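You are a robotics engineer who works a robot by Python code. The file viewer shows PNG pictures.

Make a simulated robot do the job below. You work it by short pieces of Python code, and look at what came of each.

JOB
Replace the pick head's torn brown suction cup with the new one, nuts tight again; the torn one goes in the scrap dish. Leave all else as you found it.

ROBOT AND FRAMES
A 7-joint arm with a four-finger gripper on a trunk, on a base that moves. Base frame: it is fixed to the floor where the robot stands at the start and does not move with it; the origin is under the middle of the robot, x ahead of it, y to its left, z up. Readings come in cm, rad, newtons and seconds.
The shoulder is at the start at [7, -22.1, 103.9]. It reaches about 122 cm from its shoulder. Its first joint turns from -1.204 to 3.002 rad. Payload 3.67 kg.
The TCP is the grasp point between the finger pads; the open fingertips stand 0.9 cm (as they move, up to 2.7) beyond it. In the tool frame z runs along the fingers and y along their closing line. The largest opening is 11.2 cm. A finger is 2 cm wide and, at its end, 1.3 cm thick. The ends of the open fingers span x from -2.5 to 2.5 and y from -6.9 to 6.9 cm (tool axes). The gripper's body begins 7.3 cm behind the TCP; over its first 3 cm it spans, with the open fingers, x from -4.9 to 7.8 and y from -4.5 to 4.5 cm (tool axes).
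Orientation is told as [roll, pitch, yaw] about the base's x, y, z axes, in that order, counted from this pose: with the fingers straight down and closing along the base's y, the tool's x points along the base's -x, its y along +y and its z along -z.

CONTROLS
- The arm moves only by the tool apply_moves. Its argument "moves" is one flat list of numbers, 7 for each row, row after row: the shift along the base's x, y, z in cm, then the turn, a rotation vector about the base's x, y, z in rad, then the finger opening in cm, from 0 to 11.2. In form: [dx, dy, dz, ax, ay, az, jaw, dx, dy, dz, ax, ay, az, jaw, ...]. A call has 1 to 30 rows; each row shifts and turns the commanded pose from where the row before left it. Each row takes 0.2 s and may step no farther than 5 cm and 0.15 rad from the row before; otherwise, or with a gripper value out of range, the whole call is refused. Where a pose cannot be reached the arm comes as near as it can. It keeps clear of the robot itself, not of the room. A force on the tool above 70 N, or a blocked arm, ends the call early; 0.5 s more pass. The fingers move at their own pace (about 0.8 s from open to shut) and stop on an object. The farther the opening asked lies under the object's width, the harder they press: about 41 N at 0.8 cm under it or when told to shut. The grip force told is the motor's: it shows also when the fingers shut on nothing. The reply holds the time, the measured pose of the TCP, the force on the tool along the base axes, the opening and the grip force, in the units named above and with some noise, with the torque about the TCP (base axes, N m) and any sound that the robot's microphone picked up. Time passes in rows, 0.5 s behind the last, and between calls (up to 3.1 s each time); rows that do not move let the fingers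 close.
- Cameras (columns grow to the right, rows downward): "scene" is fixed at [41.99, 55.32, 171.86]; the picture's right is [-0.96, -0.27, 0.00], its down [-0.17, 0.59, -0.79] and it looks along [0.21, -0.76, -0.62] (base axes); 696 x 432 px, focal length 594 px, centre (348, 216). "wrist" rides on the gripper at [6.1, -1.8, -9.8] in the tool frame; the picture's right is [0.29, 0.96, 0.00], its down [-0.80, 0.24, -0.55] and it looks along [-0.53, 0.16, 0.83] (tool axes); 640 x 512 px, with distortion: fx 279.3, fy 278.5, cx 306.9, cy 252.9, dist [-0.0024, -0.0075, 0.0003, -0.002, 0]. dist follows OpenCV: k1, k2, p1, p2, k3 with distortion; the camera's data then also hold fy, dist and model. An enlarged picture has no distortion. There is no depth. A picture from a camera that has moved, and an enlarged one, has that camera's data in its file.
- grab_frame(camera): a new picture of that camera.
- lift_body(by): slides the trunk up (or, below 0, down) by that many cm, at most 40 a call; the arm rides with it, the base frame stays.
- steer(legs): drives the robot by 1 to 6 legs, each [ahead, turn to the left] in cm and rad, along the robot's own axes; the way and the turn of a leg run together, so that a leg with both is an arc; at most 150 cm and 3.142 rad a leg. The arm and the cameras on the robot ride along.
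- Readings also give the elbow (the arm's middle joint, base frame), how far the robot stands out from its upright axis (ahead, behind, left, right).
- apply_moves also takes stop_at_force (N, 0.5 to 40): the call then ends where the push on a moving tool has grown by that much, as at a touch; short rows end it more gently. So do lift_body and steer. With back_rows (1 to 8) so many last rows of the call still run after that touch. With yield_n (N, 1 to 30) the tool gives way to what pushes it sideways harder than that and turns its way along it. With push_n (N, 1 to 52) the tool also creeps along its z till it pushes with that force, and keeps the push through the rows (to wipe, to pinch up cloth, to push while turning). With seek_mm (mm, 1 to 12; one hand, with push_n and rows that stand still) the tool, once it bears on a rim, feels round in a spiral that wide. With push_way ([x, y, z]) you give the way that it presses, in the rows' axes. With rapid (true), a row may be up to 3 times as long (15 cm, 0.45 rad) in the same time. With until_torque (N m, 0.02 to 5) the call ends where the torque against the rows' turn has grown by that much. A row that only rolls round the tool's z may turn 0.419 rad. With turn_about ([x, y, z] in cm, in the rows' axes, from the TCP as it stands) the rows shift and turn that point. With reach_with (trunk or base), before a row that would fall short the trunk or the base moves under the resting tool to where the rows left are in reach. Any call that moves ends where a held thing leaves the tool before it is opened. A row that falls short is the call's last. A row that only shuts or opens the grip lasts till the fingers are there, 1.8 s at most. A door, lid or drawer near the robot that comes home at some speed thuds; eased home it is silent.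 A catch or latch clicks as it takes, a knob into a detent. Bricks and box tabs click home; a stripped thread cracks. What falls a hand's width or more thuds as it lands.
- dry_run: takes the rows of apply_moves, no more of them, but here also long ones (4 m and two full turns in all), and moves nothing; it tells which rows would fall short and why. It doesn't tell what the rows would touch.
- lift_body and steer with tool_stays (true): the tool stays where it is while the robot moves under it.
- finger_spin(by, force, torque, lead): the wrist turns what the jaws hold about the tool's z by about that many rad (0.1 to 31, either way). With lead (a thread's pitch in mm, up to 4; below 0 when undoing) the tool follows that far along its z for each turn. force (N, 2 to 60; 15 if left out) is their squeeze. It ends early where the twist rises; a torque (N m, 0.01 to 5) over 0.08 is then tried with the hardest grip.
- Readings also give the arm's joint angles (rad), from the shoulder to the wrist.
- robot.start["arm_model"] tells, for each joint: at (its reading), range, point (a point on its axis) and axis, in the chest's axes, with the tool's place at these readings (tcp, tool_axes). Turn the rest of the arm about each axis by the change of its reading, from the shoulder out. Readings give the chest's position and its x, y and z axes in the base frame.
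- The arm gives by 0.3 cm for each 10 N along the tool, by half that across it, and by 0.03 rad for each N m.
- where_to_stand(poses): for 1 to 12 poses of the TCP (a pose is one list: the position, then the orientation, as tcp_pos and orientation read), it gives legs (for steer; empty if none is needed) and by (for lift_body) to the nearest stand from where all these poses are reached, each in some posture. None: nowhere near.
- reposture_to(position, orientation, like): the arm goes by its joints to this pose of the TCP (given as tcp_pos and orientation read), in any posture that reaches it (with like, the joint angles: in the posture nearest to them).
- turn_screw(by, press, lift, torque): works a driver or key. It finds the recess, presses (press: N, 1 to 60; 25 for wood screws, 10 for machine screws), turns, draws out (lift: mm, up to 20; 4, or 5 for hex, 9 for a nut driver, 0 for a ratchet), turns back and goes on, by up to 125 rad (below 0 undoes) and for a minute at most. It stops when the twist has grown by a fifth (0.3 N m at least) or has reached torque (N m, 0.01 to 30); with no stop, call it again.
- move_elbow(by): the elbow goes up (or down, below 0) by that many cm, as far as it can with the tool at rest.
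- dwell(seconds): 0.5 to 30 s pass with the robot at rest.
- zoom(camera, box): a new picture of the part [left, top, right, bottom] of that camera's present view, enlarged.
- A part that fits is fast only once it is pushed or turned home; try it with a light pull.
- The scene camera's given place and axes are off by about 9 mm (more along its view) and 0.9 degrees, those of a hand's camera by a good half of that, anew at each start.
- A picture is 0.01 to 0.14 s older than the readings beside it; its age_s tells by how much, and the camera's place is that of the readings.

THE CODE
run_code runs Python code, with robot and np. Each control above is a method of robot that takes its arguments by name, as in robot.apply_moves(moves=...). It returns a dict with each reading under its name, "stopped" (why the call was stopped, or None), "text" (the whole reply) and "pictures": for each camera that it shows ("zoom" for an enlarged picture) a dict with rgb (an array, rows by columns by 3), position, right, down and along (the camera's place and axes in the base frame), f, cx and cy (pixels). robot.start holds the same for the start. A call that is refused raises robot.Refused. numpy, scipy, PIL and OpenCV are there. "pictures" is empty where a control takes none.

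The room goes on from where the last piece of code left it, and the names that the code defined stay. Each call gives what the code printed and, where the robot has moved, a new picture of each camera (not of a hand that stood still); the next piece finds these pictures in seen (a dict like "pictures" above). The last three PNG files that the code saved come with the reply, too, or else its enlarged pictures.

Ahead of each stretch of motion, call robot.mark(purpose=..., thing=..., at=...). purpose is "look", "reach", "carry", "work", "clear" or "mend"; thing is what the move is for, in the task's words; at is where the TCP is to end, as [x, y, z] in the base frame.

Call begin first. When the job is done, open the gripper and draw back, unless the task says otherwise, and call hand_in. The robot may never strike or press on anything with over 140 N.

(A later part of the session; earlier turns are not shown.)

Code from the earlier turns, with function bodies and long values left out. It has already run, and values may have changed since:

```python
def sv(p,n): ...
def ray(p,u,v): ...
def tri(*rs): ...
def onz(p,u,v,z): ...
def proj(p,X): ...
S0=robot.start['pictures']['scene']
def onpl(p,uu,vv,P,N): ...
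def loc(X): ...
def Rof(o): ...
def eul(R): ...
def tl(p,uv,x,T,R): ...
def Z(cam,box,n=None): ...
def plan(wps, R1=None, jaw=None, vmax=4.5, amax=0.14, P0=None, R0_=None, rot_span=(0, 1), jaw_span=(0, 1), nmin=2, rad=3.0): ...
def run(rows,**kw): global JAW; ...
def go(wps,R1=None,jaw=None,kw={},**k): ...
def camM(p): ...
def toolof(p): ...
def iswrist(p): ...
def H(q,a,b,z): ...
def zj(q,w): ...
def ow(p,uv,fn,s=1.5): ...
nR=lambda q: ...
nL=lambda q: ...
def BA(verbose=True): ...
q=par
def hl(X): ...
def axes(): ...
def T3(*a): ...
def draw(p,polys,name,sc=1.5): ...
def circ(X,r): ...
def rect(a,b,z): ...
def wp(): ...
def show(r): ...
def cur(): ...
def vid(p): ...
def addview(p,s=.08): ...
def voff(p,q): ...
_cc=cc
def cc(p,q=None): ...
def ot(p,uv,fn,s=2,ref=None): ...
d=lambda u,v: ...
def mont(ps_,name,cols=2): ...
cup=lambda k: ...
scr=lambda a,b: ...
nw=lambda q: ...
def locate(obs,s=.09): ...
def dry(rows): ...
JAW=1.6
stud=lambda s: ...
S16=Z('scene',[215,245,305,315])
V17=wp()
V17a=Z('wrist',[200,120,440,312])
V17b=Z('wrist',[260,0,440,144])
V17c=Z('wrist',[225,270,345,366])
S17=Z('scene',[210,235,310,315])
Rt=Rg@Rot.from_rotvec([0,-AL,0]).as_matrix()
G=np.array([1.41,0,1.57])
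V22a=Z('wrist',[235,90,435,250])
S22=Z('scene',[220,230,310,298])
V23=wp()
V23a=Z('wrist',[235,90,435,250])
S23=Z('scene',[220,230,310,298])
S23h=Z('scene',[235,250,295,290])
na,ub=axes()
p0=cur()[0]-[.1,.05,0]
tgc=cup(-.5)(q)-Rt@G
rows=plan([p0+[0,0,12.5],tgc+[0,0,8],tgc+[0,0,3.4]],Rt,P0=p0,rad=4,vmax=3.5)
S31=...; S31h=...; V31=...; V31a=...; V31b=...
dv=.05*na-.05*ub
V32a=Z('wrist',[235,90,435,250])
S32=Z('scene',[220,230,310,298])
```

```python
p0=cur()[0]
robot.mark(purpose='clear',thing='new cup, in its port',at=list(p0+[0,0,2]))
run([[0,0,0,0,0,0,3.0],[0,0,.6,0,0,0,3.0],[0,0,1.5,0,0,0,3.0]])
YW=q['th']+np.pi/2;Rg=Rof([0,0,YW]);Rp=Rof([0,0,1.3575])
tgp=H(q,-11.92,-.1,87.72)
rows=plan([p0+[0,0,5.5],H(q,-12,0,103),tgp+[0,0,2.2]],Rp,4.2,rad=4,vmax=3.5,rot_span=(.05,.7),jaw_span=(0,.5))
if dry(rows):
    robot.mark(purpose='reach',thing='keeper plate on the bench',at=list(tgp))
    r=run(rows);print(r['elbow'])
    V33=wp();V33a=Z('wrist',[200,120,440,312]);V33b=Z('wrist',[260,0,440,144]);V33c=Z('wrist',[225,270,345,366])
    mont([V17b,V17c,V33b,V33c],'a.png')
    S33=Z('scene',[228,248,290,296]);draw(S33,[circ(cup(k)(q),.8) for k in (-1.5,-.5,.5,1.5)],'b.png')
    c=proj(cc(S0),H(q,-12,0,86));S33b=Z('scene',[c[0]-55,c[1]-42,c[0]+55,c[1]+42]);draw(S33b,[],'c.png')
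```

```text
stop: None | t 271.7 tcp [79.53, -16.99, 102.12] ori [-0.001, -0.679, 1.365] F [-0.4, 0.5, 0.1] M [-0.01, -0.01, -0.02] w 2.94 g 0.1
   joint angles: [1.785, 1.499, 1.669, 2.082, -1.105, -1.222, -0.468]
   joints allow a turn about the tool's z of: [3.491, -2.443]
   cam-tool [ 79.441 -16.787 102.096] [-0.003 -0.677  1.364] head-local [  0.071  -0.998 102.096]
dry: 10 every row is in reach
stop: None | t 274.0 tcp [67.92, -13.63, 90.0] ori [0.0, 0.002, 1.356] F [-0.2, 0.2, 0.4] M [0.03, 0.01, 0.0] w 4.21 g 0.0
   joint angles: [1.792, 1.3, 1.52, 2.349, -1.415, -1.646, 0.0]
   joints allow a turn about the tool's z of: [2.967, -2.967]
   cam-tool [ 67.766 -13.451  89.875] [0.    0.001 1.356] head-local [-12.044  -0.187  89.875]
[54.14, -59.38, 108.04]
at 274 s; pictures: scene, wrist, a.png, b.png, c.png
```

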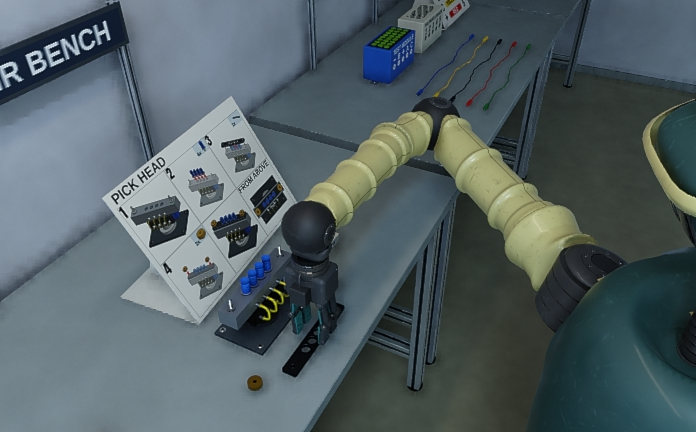

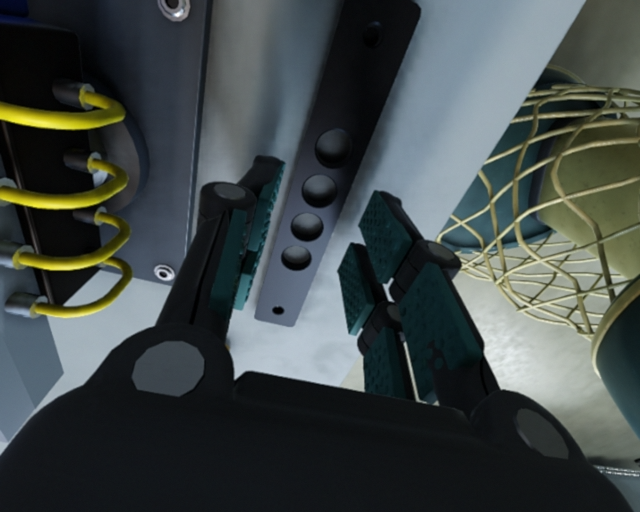

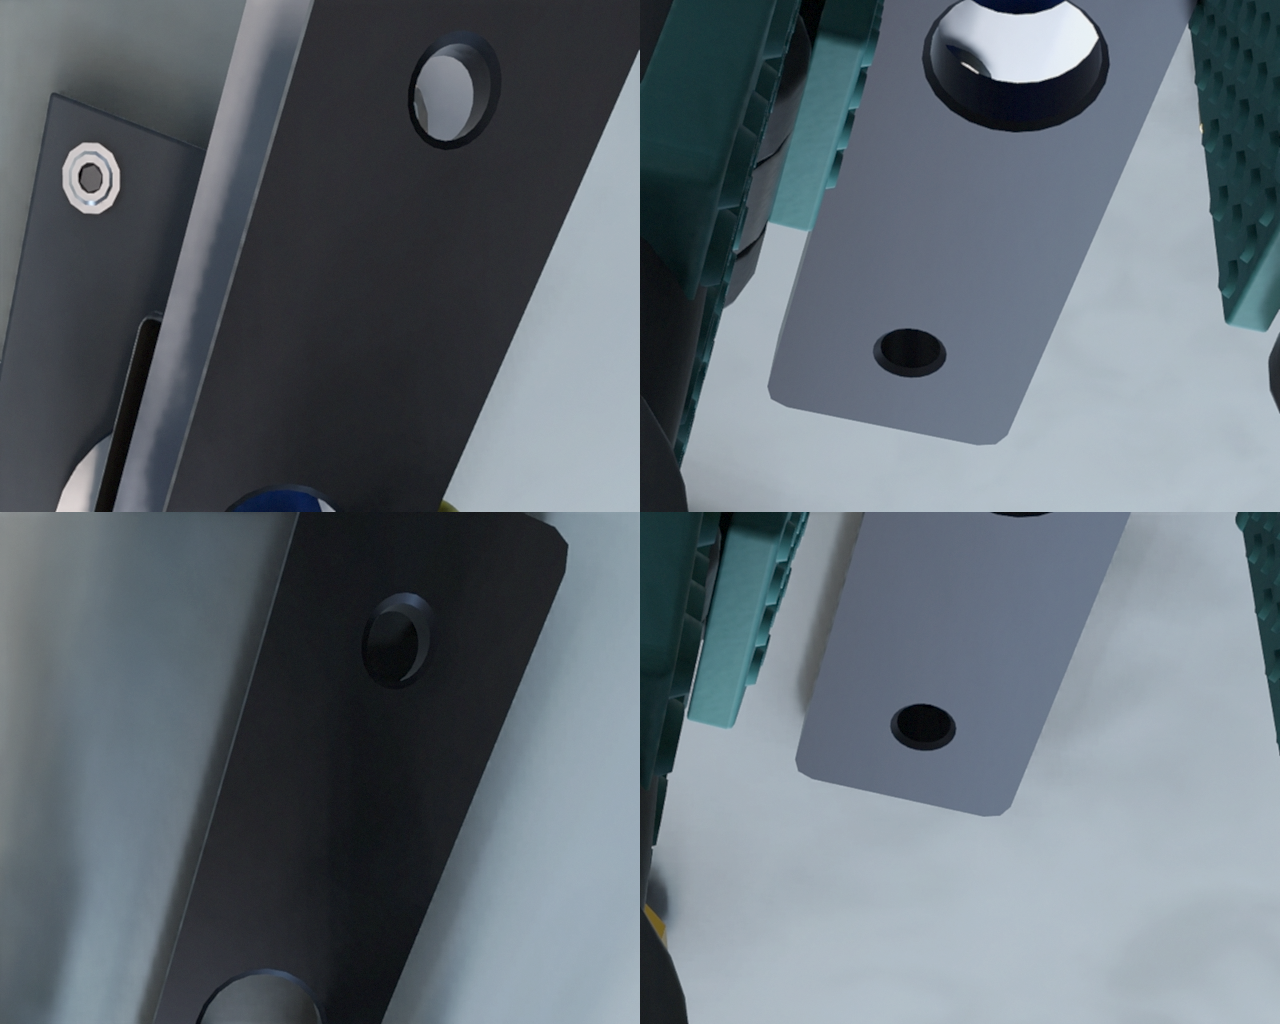

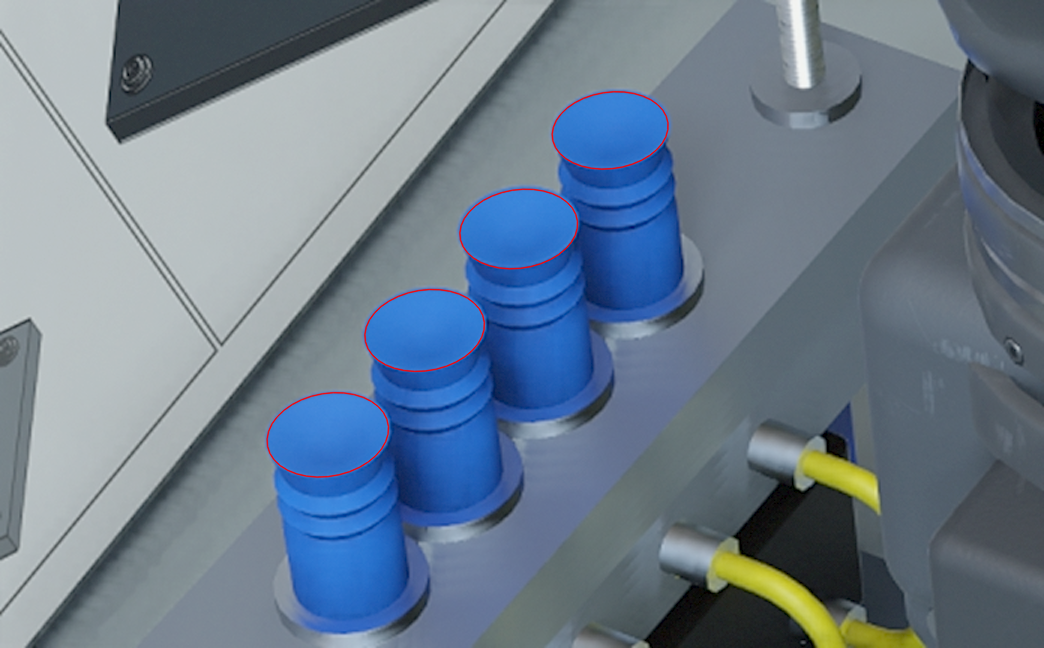

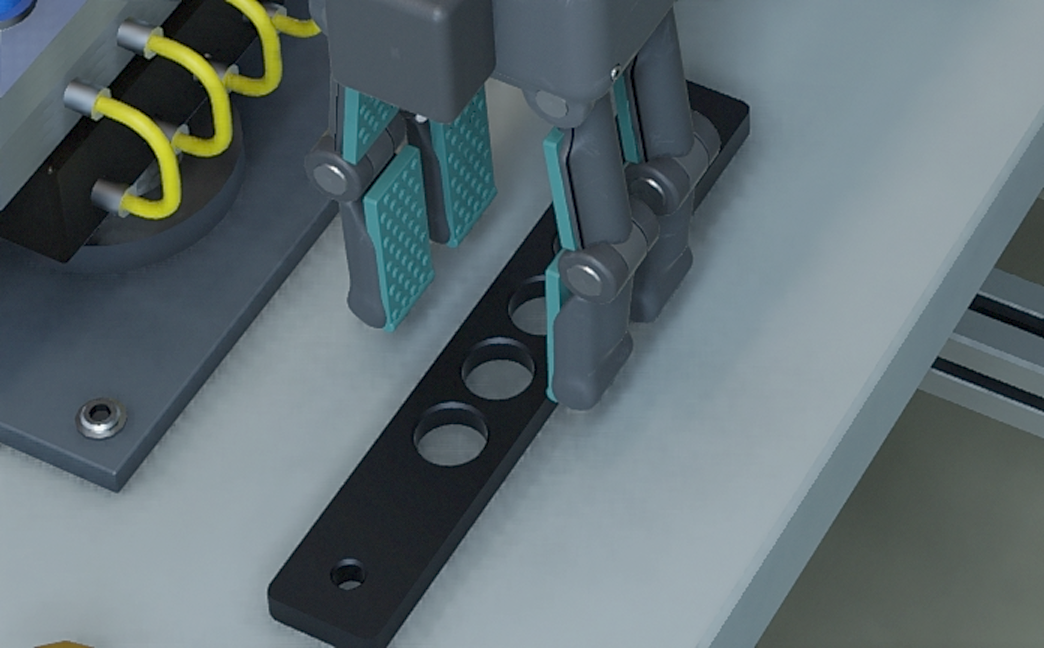

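```python
def plate_rel(pb,uvb,pc,uvc):
    Tt,Rr=toolof(pb)
    a=onz(_cc(pb),*uvb,Tt[2]-3);b=onz(_cc(pc),*uvc,Tt[2]-3);o=_cc(pb)['position']
    k=16.0/np.linalg.norm(a-b);a=o+(a-o)*k;b=o+(b-o)*k
    m=(a+b)/2-Tt;return m,Rr.T@m,np.arctan2((b-a)[1],(b-a)[0]),eul(Rr)
ref=plate_rel(V17b,(454,90),V17c,(270,353));now=plate_rel(V33b,(398,129),V33c,(283,215));print(ref);print(now)
dv=now[0]-Rp@ref[1];print(dv)
Rp=Rof([0,0,now[2]-(ref[2]-ref[3][2])])
p0=cur()[0]
r=go([p0+dv+[0,0,1.2],p0+dv+[0,0,.03]],Rp,3.9,vmax=.8,rad=.6)
V34b=Z('wrist',[260,0,440,144]);V34c=Z('wrist',[225,270,345,366])
mont([V17b,V17c,V34b,V34c],'a.png')
```

```text
(array([ 0.043, -0.066, -1.93 ]), array([ 0.046, -0.046,  1.93 ]), np.float64(1.359744550928978), array([-0.005,  0.005,  1.358]))
(array([ 0.112,  0.049, -4.248]), array([-0.076, -0.099,  4.248]), np.float64(1.3577318519126873), array([0.   , 0.001, 1.356]))
[ 0.076  0.104 -2.318]
stop: None | t 275.2 tcp [68.16, -13.43, 87.63] ori [0.0, 0.002, 1.354] F [0.1, -0.8, 2.3] M [-0.02, -0.02, 0.05] w 3.91 g 0.4
   joint angles: [1.731, 1.302, 1.529, 2.353, -1.463, -1.621, 0.0]
   joints allow a turn about the tool's z of: [2.967, -2.967]
   cam-tool [ 67.966 -13.402  87.582] [0.    0.001 1.355] head-local [-11.858  -0.097  87.582]
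at 275 s; pictures: scene, wrist, a.png
```

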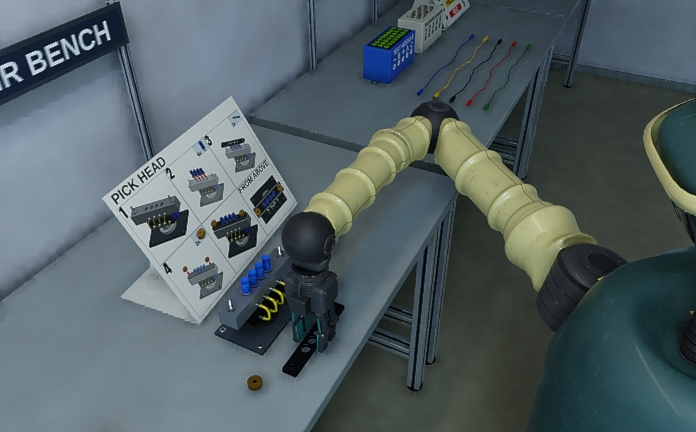

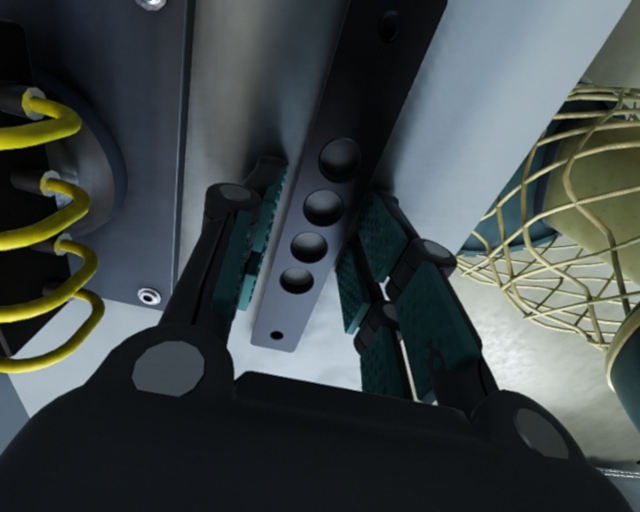

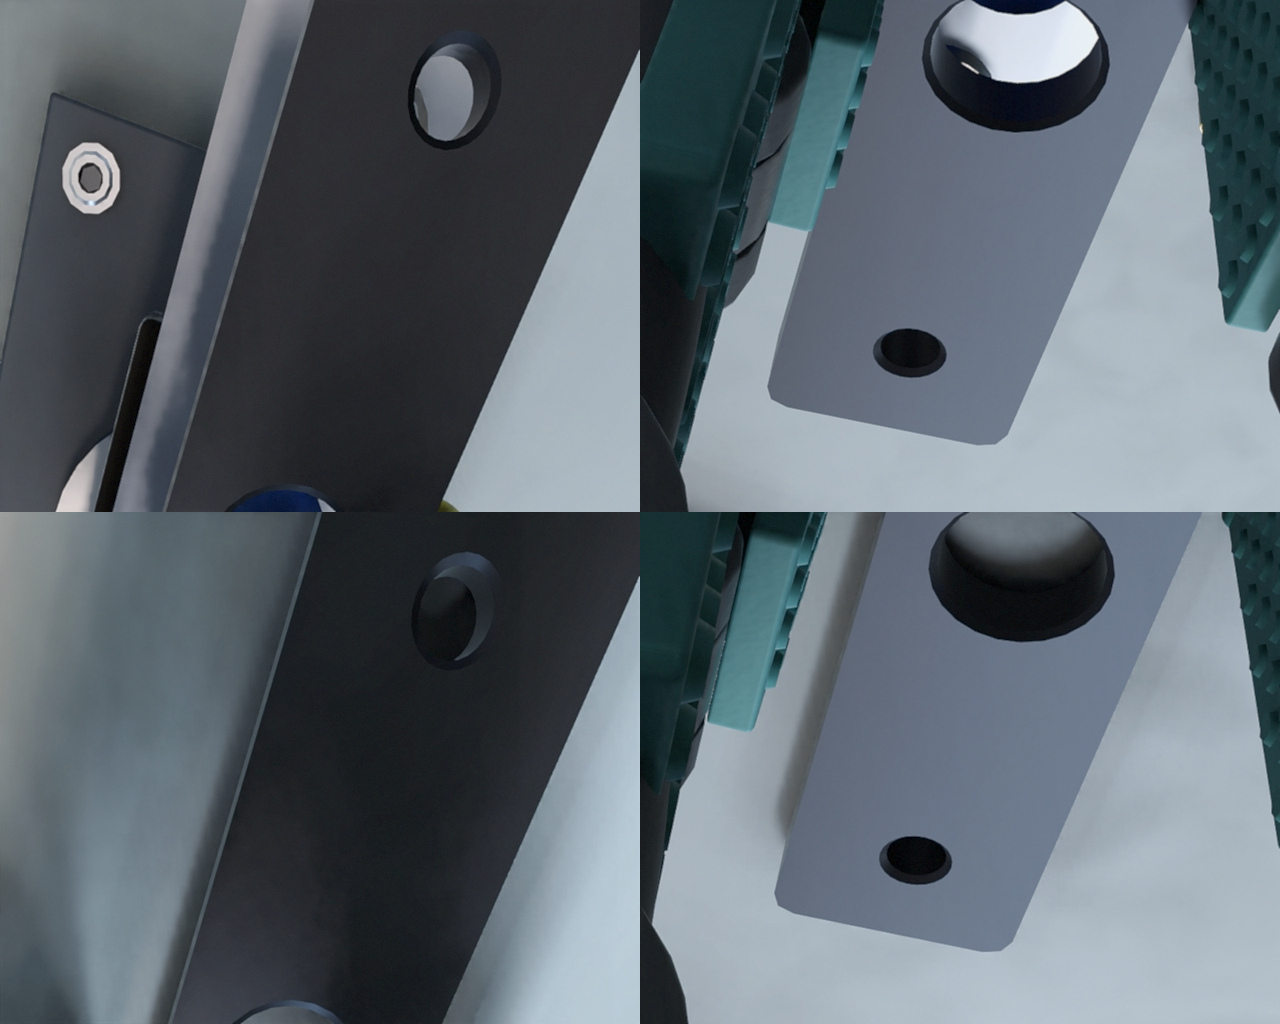

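```python
r=run([[0,0,.18,0,0,0,3.9],[0,0,0,0,0,0,2.3]])
tg=H(q,0,0,101.5)
p0=(cur()[0]+np.array(r['tcp_pos'])-[.1,-.08,.08])/2
rows=plan([p0+[0,0,15.5],H(q,0,0,104),tg],Rg,P0=p0,rad=3.5,vmax=3.2)
if dry(rows):
    robot.mark(purpose='carry',thing='keeper plate back over the cups and studs',at=list(H(q,0,0,97.95)))
    r=run(rows);print(r['elbow'])
    V35=wp();V35a=Z('wrist',[200,120,440,312]);V35b=Z('wrist',[260,0,440,144]);V35c=Z('wrist',[225,270,345,366]);S35=Z('scene',[210,235,310,315])
    mont([V17b,V17c,V35b,V35c],'a.png');mont([V17a,V35a],'b.png');draw(S35,[],'c.png')
```

```text
stop: None | t 276.0 tcp [68.08, -13.43, 87.9] ori [0.002, 0.002, 1.354] F [0.1, -0.6, -0.7] M [0.0, 0.0, 0.03] w 3.0 g 32.5
   joint angles: [1.733, 1.302, 1.529, 2.351, -1.457, -1.621, 0.0]
   joints allow a turn about the tool's z of: [2.967, -2.967]
   cam-tool [ 67.982 -13.323  87.638] [0.001 0.    1.356] head-local [-11.86   -0.017  87.638]
dry: 11 every row is in reach
stop: None | t 278.7 tcp [79.83, -15.86, 101.58] ori [0.008, 0.0, 1.366] F [0.3, -0.3, -0.5] M [0.0, 0.01, -0.01] w 3.0 g 32.5
   joint angles: [1.857, 1.208, 1.634, 2.011, -1.326, -1.826, -0.222]
   joints allow a turn about the tool's z of: [3.142, -2.793]
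   cam-tool [ 79.694 -15.86  101.447] [0.006 0.001 1.365] head-local [  0.124  -0.039 101.447]
[57.49, -56.59, 110.92]
at 279 s; pictures: scene, wrist, a.png, b.png, c.png
```

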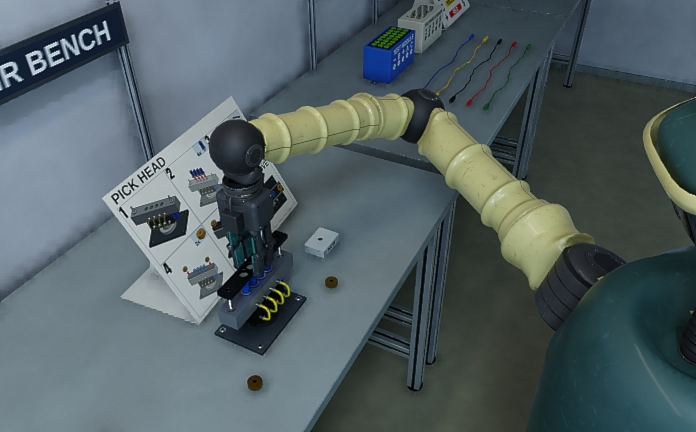

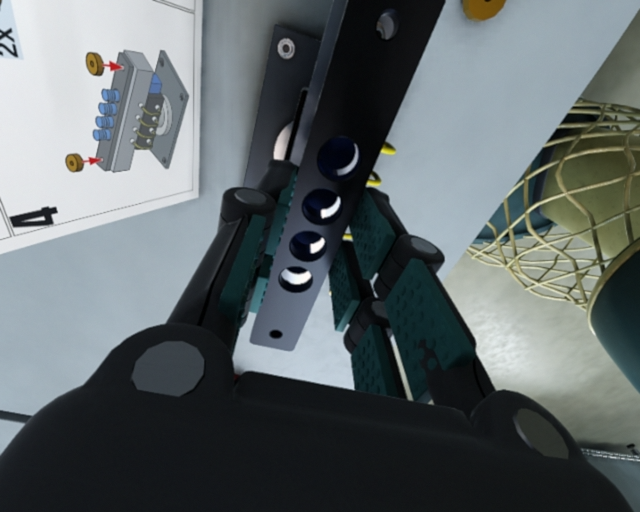

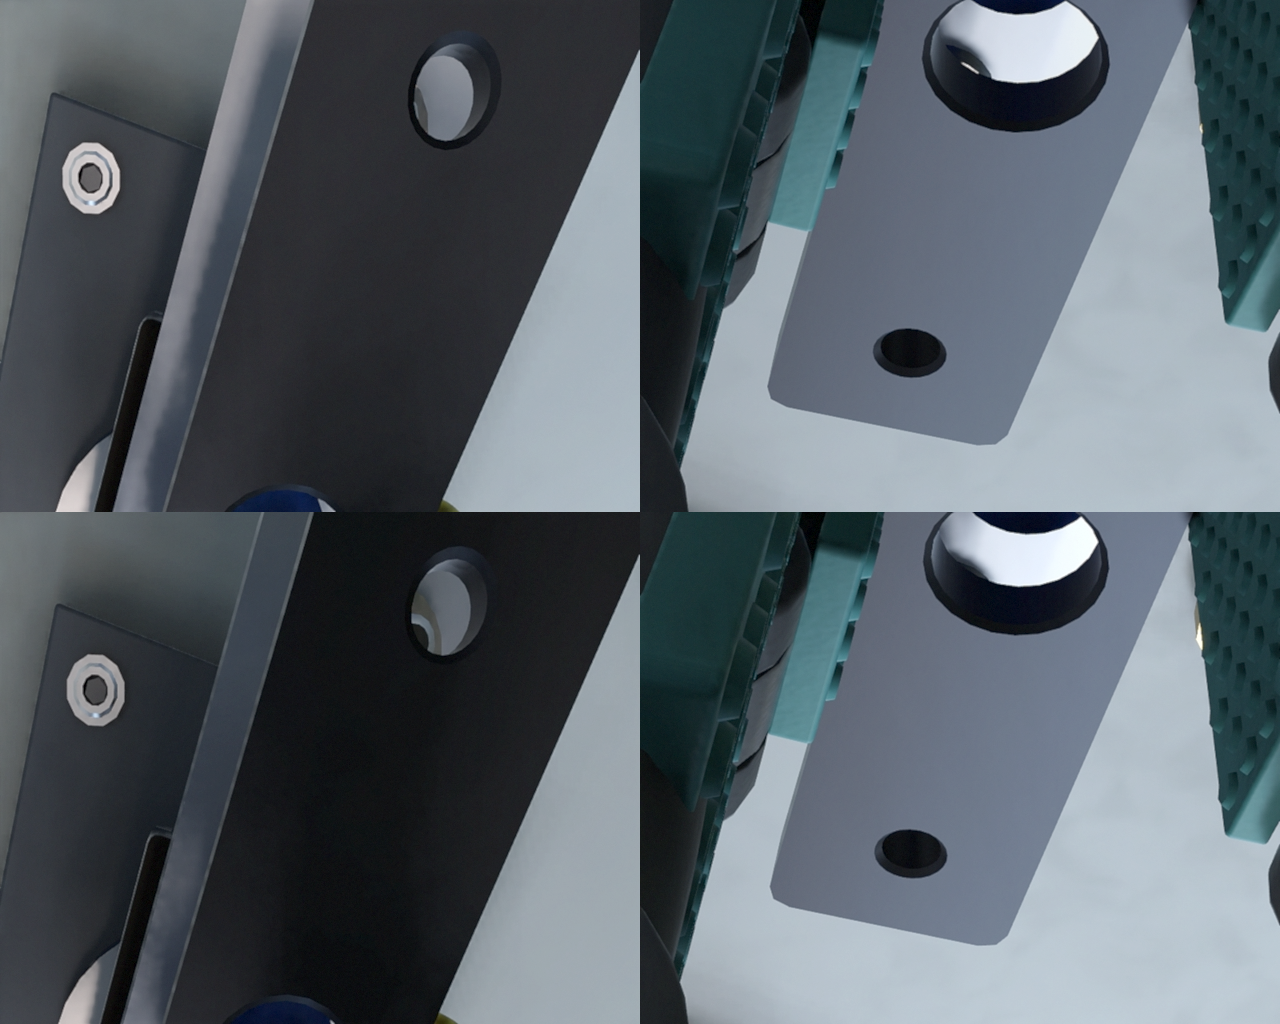

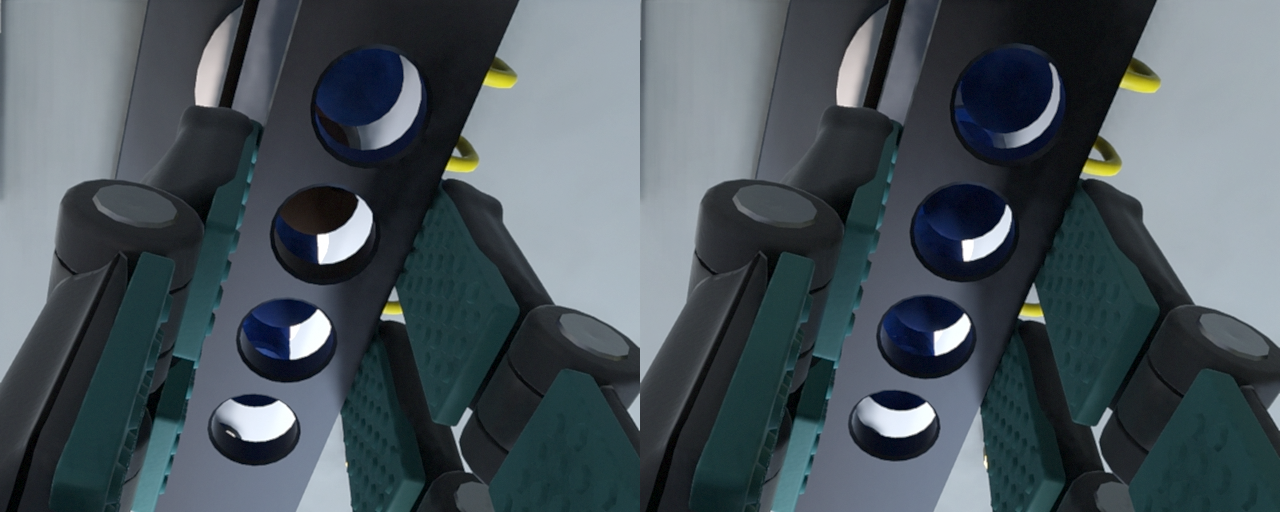

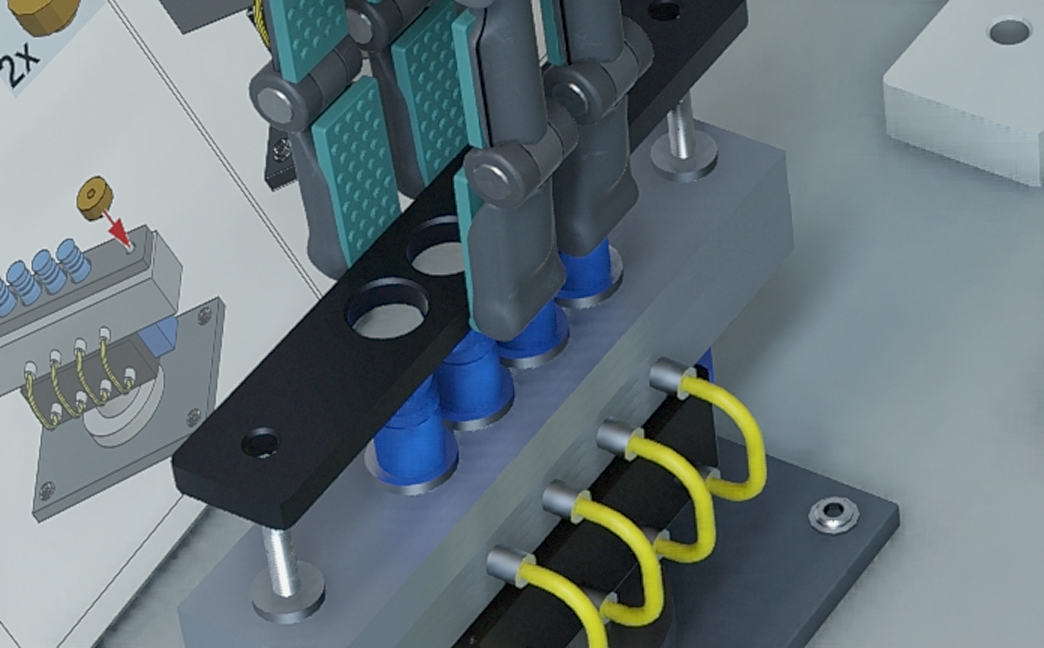

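```python
addview(V17,.12);addview(V35,.12)
ow(V17b,(91,177),scr(1,-1),1.5);ow(V35b,(95,178),scr(1,-1),1.5)
for S_,V_,pts in [(S17,V17,[(282,105),(501,186)]),(S35,V35,[(276,102),(494,182)])]:
    for uv,s in zip(pts,(-1,1)): ot(S_,d(*uv),lambda q,s=s:(-q['xj'],s*(1.5+q['dj']),zj(q,3.0)),1.5,V_)
BA(False)
now=plate_rel(V35b,(449,93),V35c,(271,342));print(now)
cA=toolof(V17)[0]+voff(V17,q)+ref[0];cB=toolof(V35)[0]+voff(V35,q)+now[0]
print(hl(cA),hl(cB),ref[2],now[2],q['th']+np.pi/2)
for S_,Vb,Vc,a_,b_,c_,d_ in [(S17,V17b,V17c,(672,10),(264,440),(454,90),(270,353)),(S35,V35b,V35c,(665,10),(260,442),(449,93),(271,342))]:
    print(T3((S_,d(*a_)),(Vb,c_)),T3((S_,d(*b_)),(Vc,d_)))
```

```text
(array([ 0.036, -0.037, -2.069]), array([ 0.027, -0.056,  2.068]), np.float64(1.368180015223013), array([0.006, 0.001, 1.365]))
[-0.087 -0.033 99.698] [ 0.124 -0.092 99.472] 1.359744550928978 1.368180015223013 1.359229748331802
(array([-0.093, -8.04 , 99.567]), array([0.02, 0.02])) (array([-0.099,  8.008, 99.669]), array([0., 0.]))
(array([ 0.181, -8.105, 99.404]), array([0., 0.])) (array([ 0.067,  7.935, 99.462]), array([0.02, 0.02]))
at 279 s; pictures: none, as the robot has not moved
```

```python
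dv=-.165*na+.07*ub
r=run([list(dv*.7+[0,0,-.3])+[-.003,0,-.006,JAW],list(dv*.3+[0,0,-.25])+[-.001,0,-.002,JAW]])
V36=wp();V36a=Z('wrist',[200,120,440,312]);V36b=Z('wrist',[260,0,440,144]);V36c=Z('wrist',[225,270,345,366]);S36=Z('scene',[210,232,310,312])
draw(S36,[circ(H(q,0,s*8,98.9),.47) for s in (-1,1)]+[circ(H(q,0,s*q['cp'],98.9),1.0) for s in (.5,1.5)],'c.png');mont([V36b,V36a],'a.png')
```

```text
stop: None | t 279.4 tcp [79.58, -15.7, 100.99] ori [0.006, -0.002, 1.353] F [0.0, -0.5, -0.6] M [0.0, -0.04, -0.01] w 3.0 g 32.8
   joint angles: [1.854, 1.21, 1.627, 2.021, -1.33, -1.815, -0.208]
   joints allow a turn about the tool's z of: [3.142, -2.793]
   cam-tool [ 79.388 -15.842 100.899] [0.005 0.    1.357] head-local [ -0.186  -0.089 100.899]
at 279 s; pictures: scene, wrist, c.png, a.png
```

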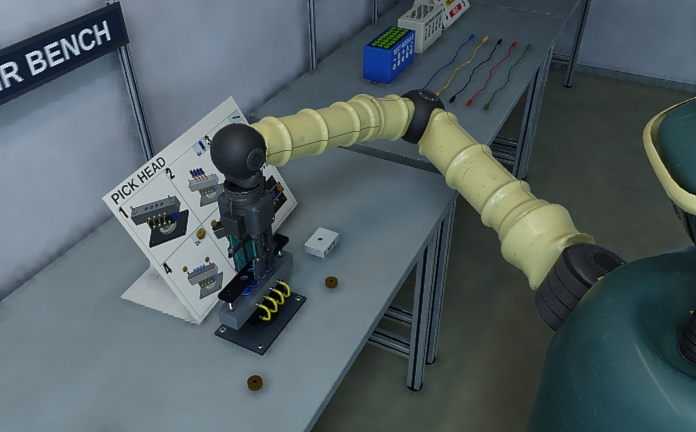

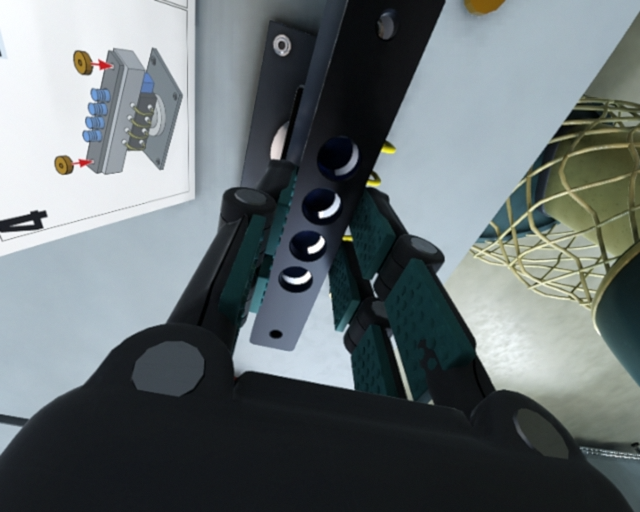

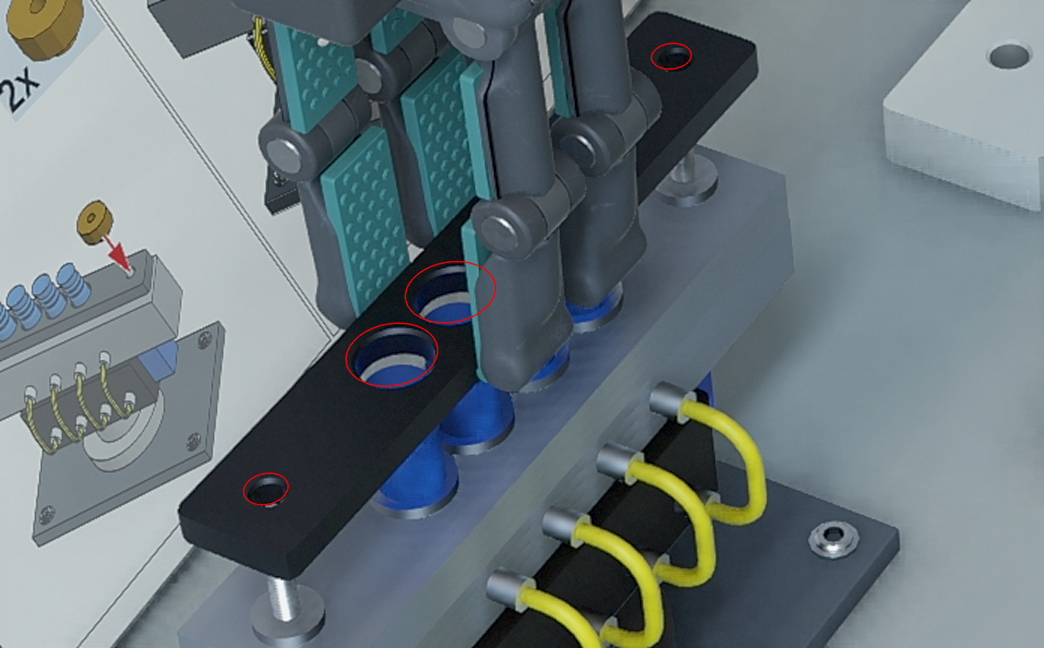

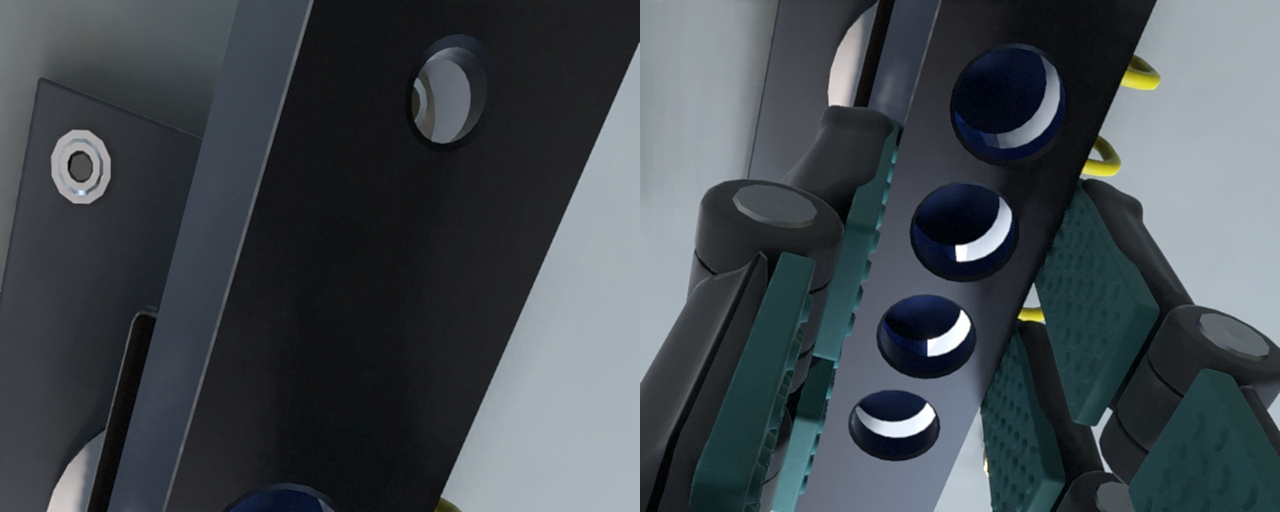

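```python
dv=.04*na
r=run([list(dv+[0,0,-.2])+[0,0,0,JAW]]+[[0,0,-.22,0,0,0,JAW]]*15,stop_at_force=6)
V37=wp();V37a=Z('wrist',[200,120,440,312]);V37b=Z('wrist',[260,0,440,144]);S37=Z('scene',[215,245,305,315])
mont([S16,S37],'c.png');mont([V37b,V37a],'a.png')
```

```text
stop: stopped in row 8: the force on the tool changed by as much as was asked; the commanded pose now lies on the row's line, as far along as the tool got | t 281.5 tcp [79.66, -15.82, 99.97] ori [0.004, 0.001, 1.356] F [1.4, -0.6, -0.6] M [0.0, -0.04, 0.02] w 3.0 g 32.9
   joint angles: [1.848, 1.215, 1.613, 2.028, -1.34, -1.799, -0.211]
   joints allow a turn about the tool's z of: [3.142, -2.793]
   stopped in row 8: the force on the tool changed by as much as was asked; the commanded pose now lies on the row's line, as far along as the tool got
   cam-tool [ 79.578 -15.793  99.901] [0.006 0.001 1.357] head-local [-0.01  -0.002 99.901]
at 282 s; pictures: scene, wrist, c.png, a.png
```

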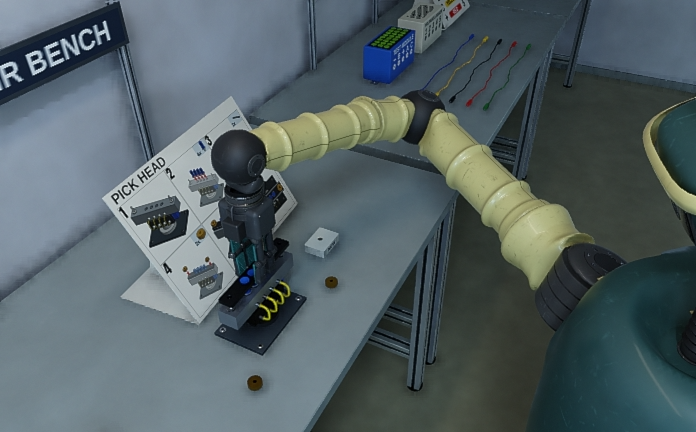

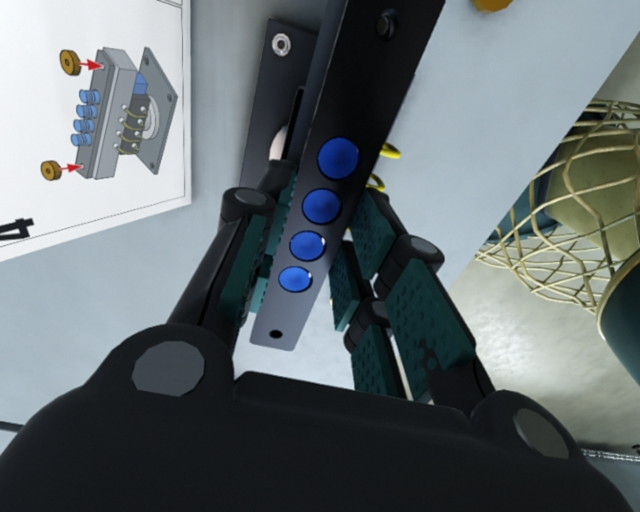

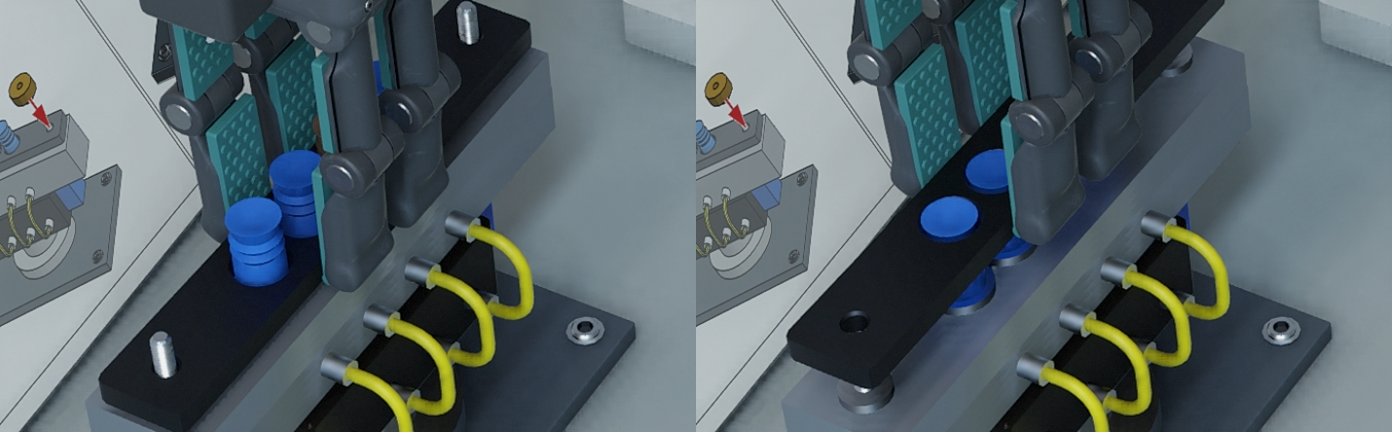

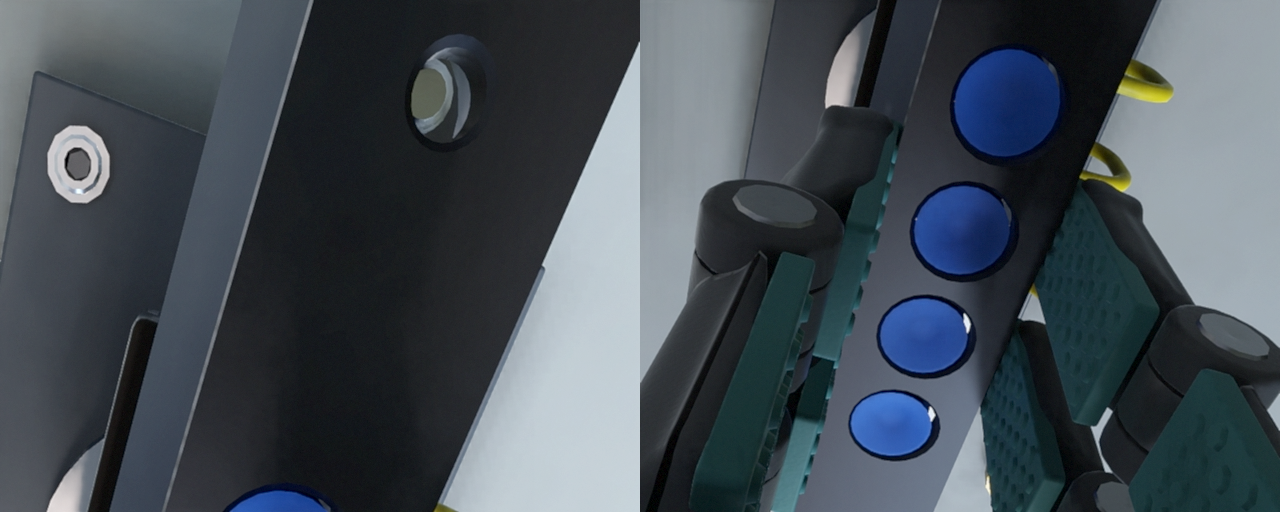

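```python
Za=Z('wrist',[335,0,441,85]);Zb=Z('wrist',[280,130,400,226]);Zc=Z('wrist',[245,220,351,305]);Zd=Z('wrist',[225,290,331,375])
def mont2(ps_,name,g=.45):
    ims=[(255*(p['rgb']/255.)**g).astype(np.uint8) for p in ps_]
    sv(np.vstack([np.hstack(ims[i:i+2]) for i in range(0,len(ims),2)]),name)
mont2([Za,Zb,Zc,Zd],'a.png')
Ze=Z('scene',[205,275,265,322]);draw(Ze,[circ(stud(1)(q),.3),circ(H(q,0,8,97.87),.47)],'b.png')
Zf=Z('scene',[250,228,310,268]);draw(Zf,[circ(stud(-1)(q),.3),circ(H(q,0,-8,97.87),.47)],'c.png')
```

```text
at 282 s; pictures: a.png, b.png, c.png
```

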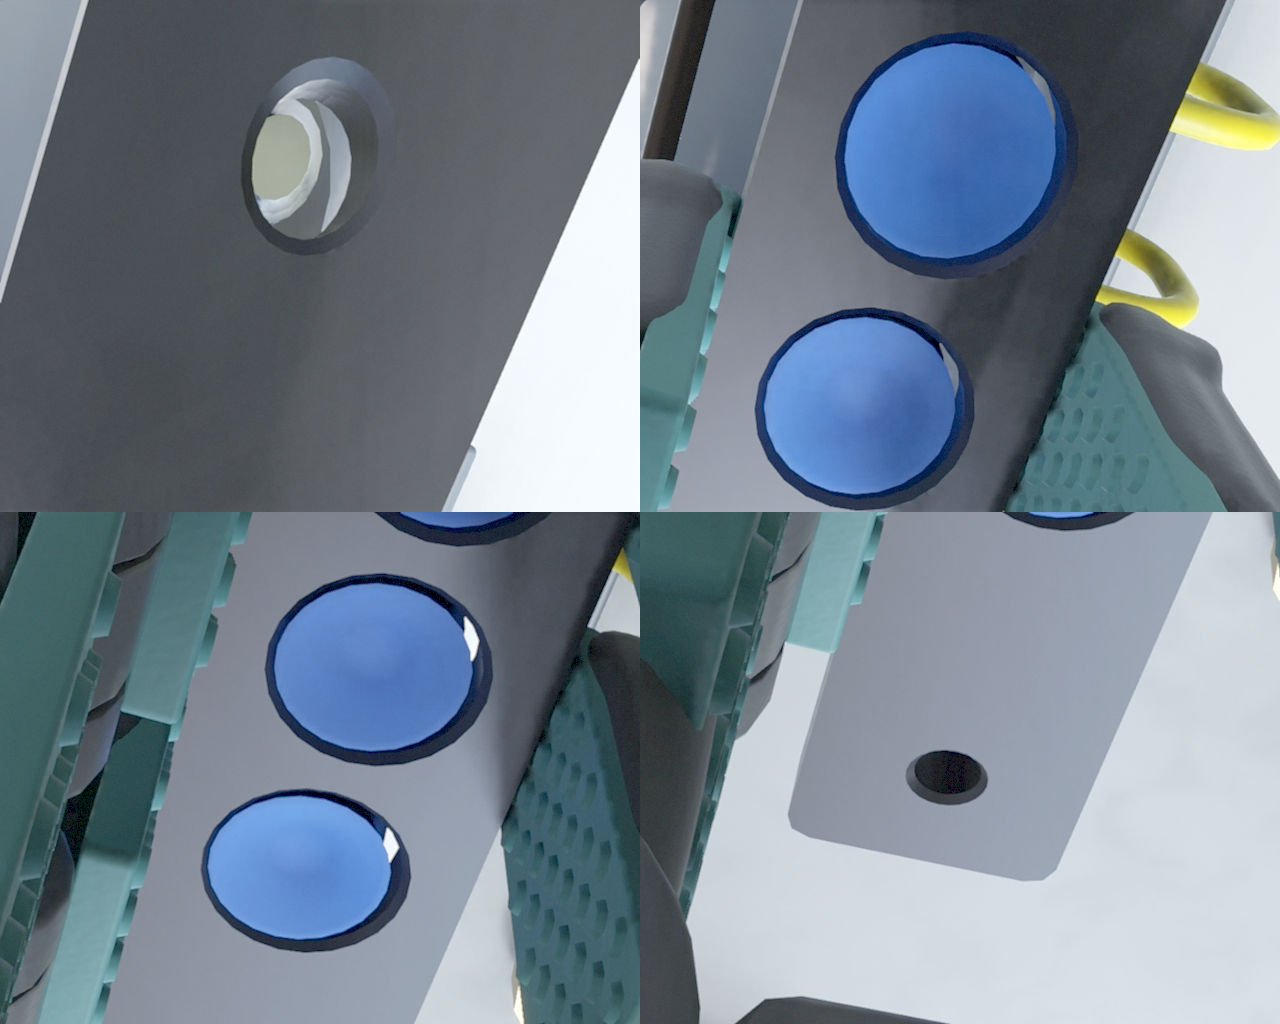

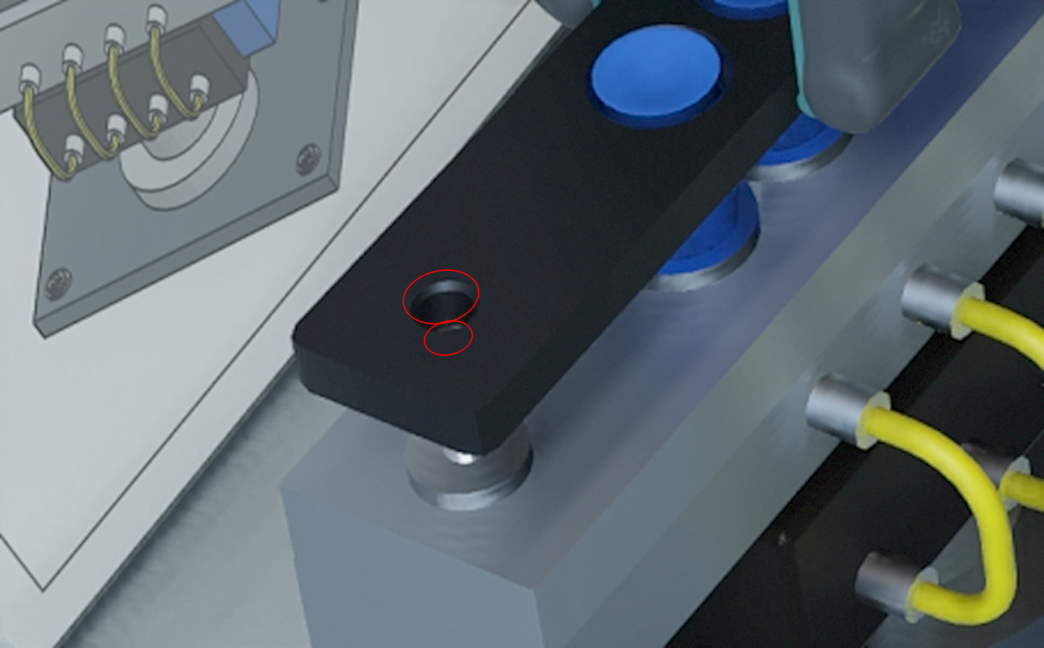

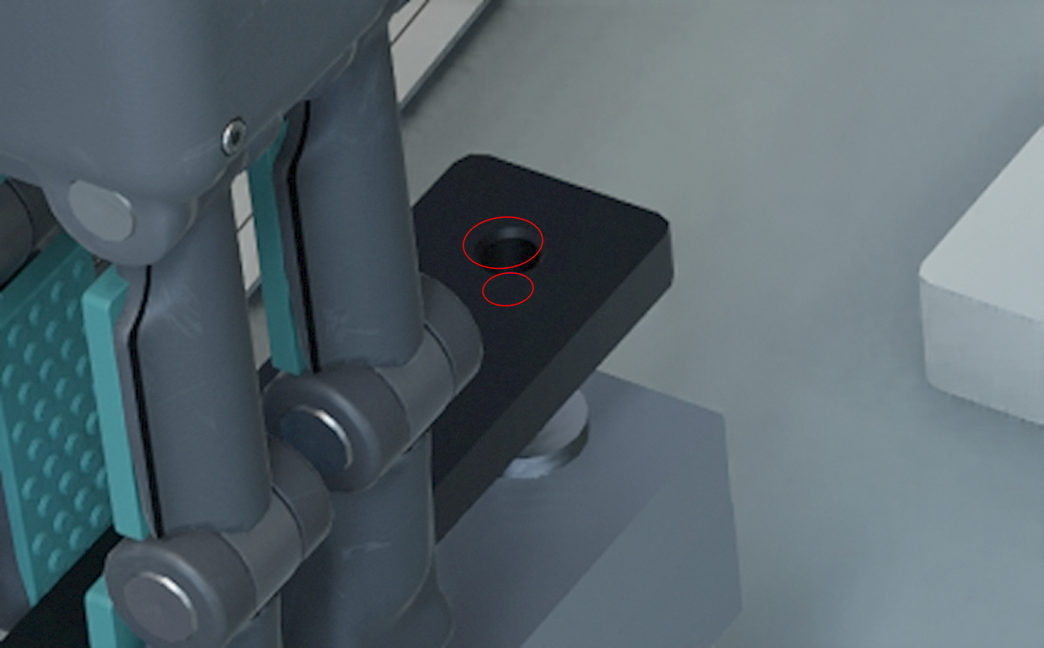

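```python
dv=.07*na-.035*ub
r=run([list(dv+[0,0,0])+[0,0,0,JAW]]+[[0,0,-.2,0,0,0,JAW]]*12,stop_at_force=9)
V38=wp();V38a=Z('wrist',[200,120,440,312]);V38b=Z('wrist',[260,0,440,144]);S38=Z('scene',[215,245,305,315])
mont([S16,S38],'c.png');mont([V38b,V38a],'a.png')
```

```text
stop: stopped in row 13: the force on the tool changed by as much as was asked; the commanded pose now lies on the row's line, as far along as the tool got | t 284.9 tcp [79.72, -15.93, 98.13] ori [0.007, 0.0, 1.354] F [1.0, 0.2, 1.2] M [-0.12, -0.01, 0.04] w 3.0 g 32.3
   joint angles: [1.838, 1.225, 1.588, 2.039, -1.361, -1.768, -0.216]
   joints allow a turn about the tool's z of: [3.142, -2.793]
   stopped in row 13: the force on the tool changed by as much as was asked; the commanded pose now lies on the row's line, as far along as the tool got
   cam-tool [ 79.443 -15.901  98.002] [0.006 0.001 1.355] head-local [-0.12  -0.135 98.002]
at 285 s; pictures: scene, wrist, c.png, a.png
```

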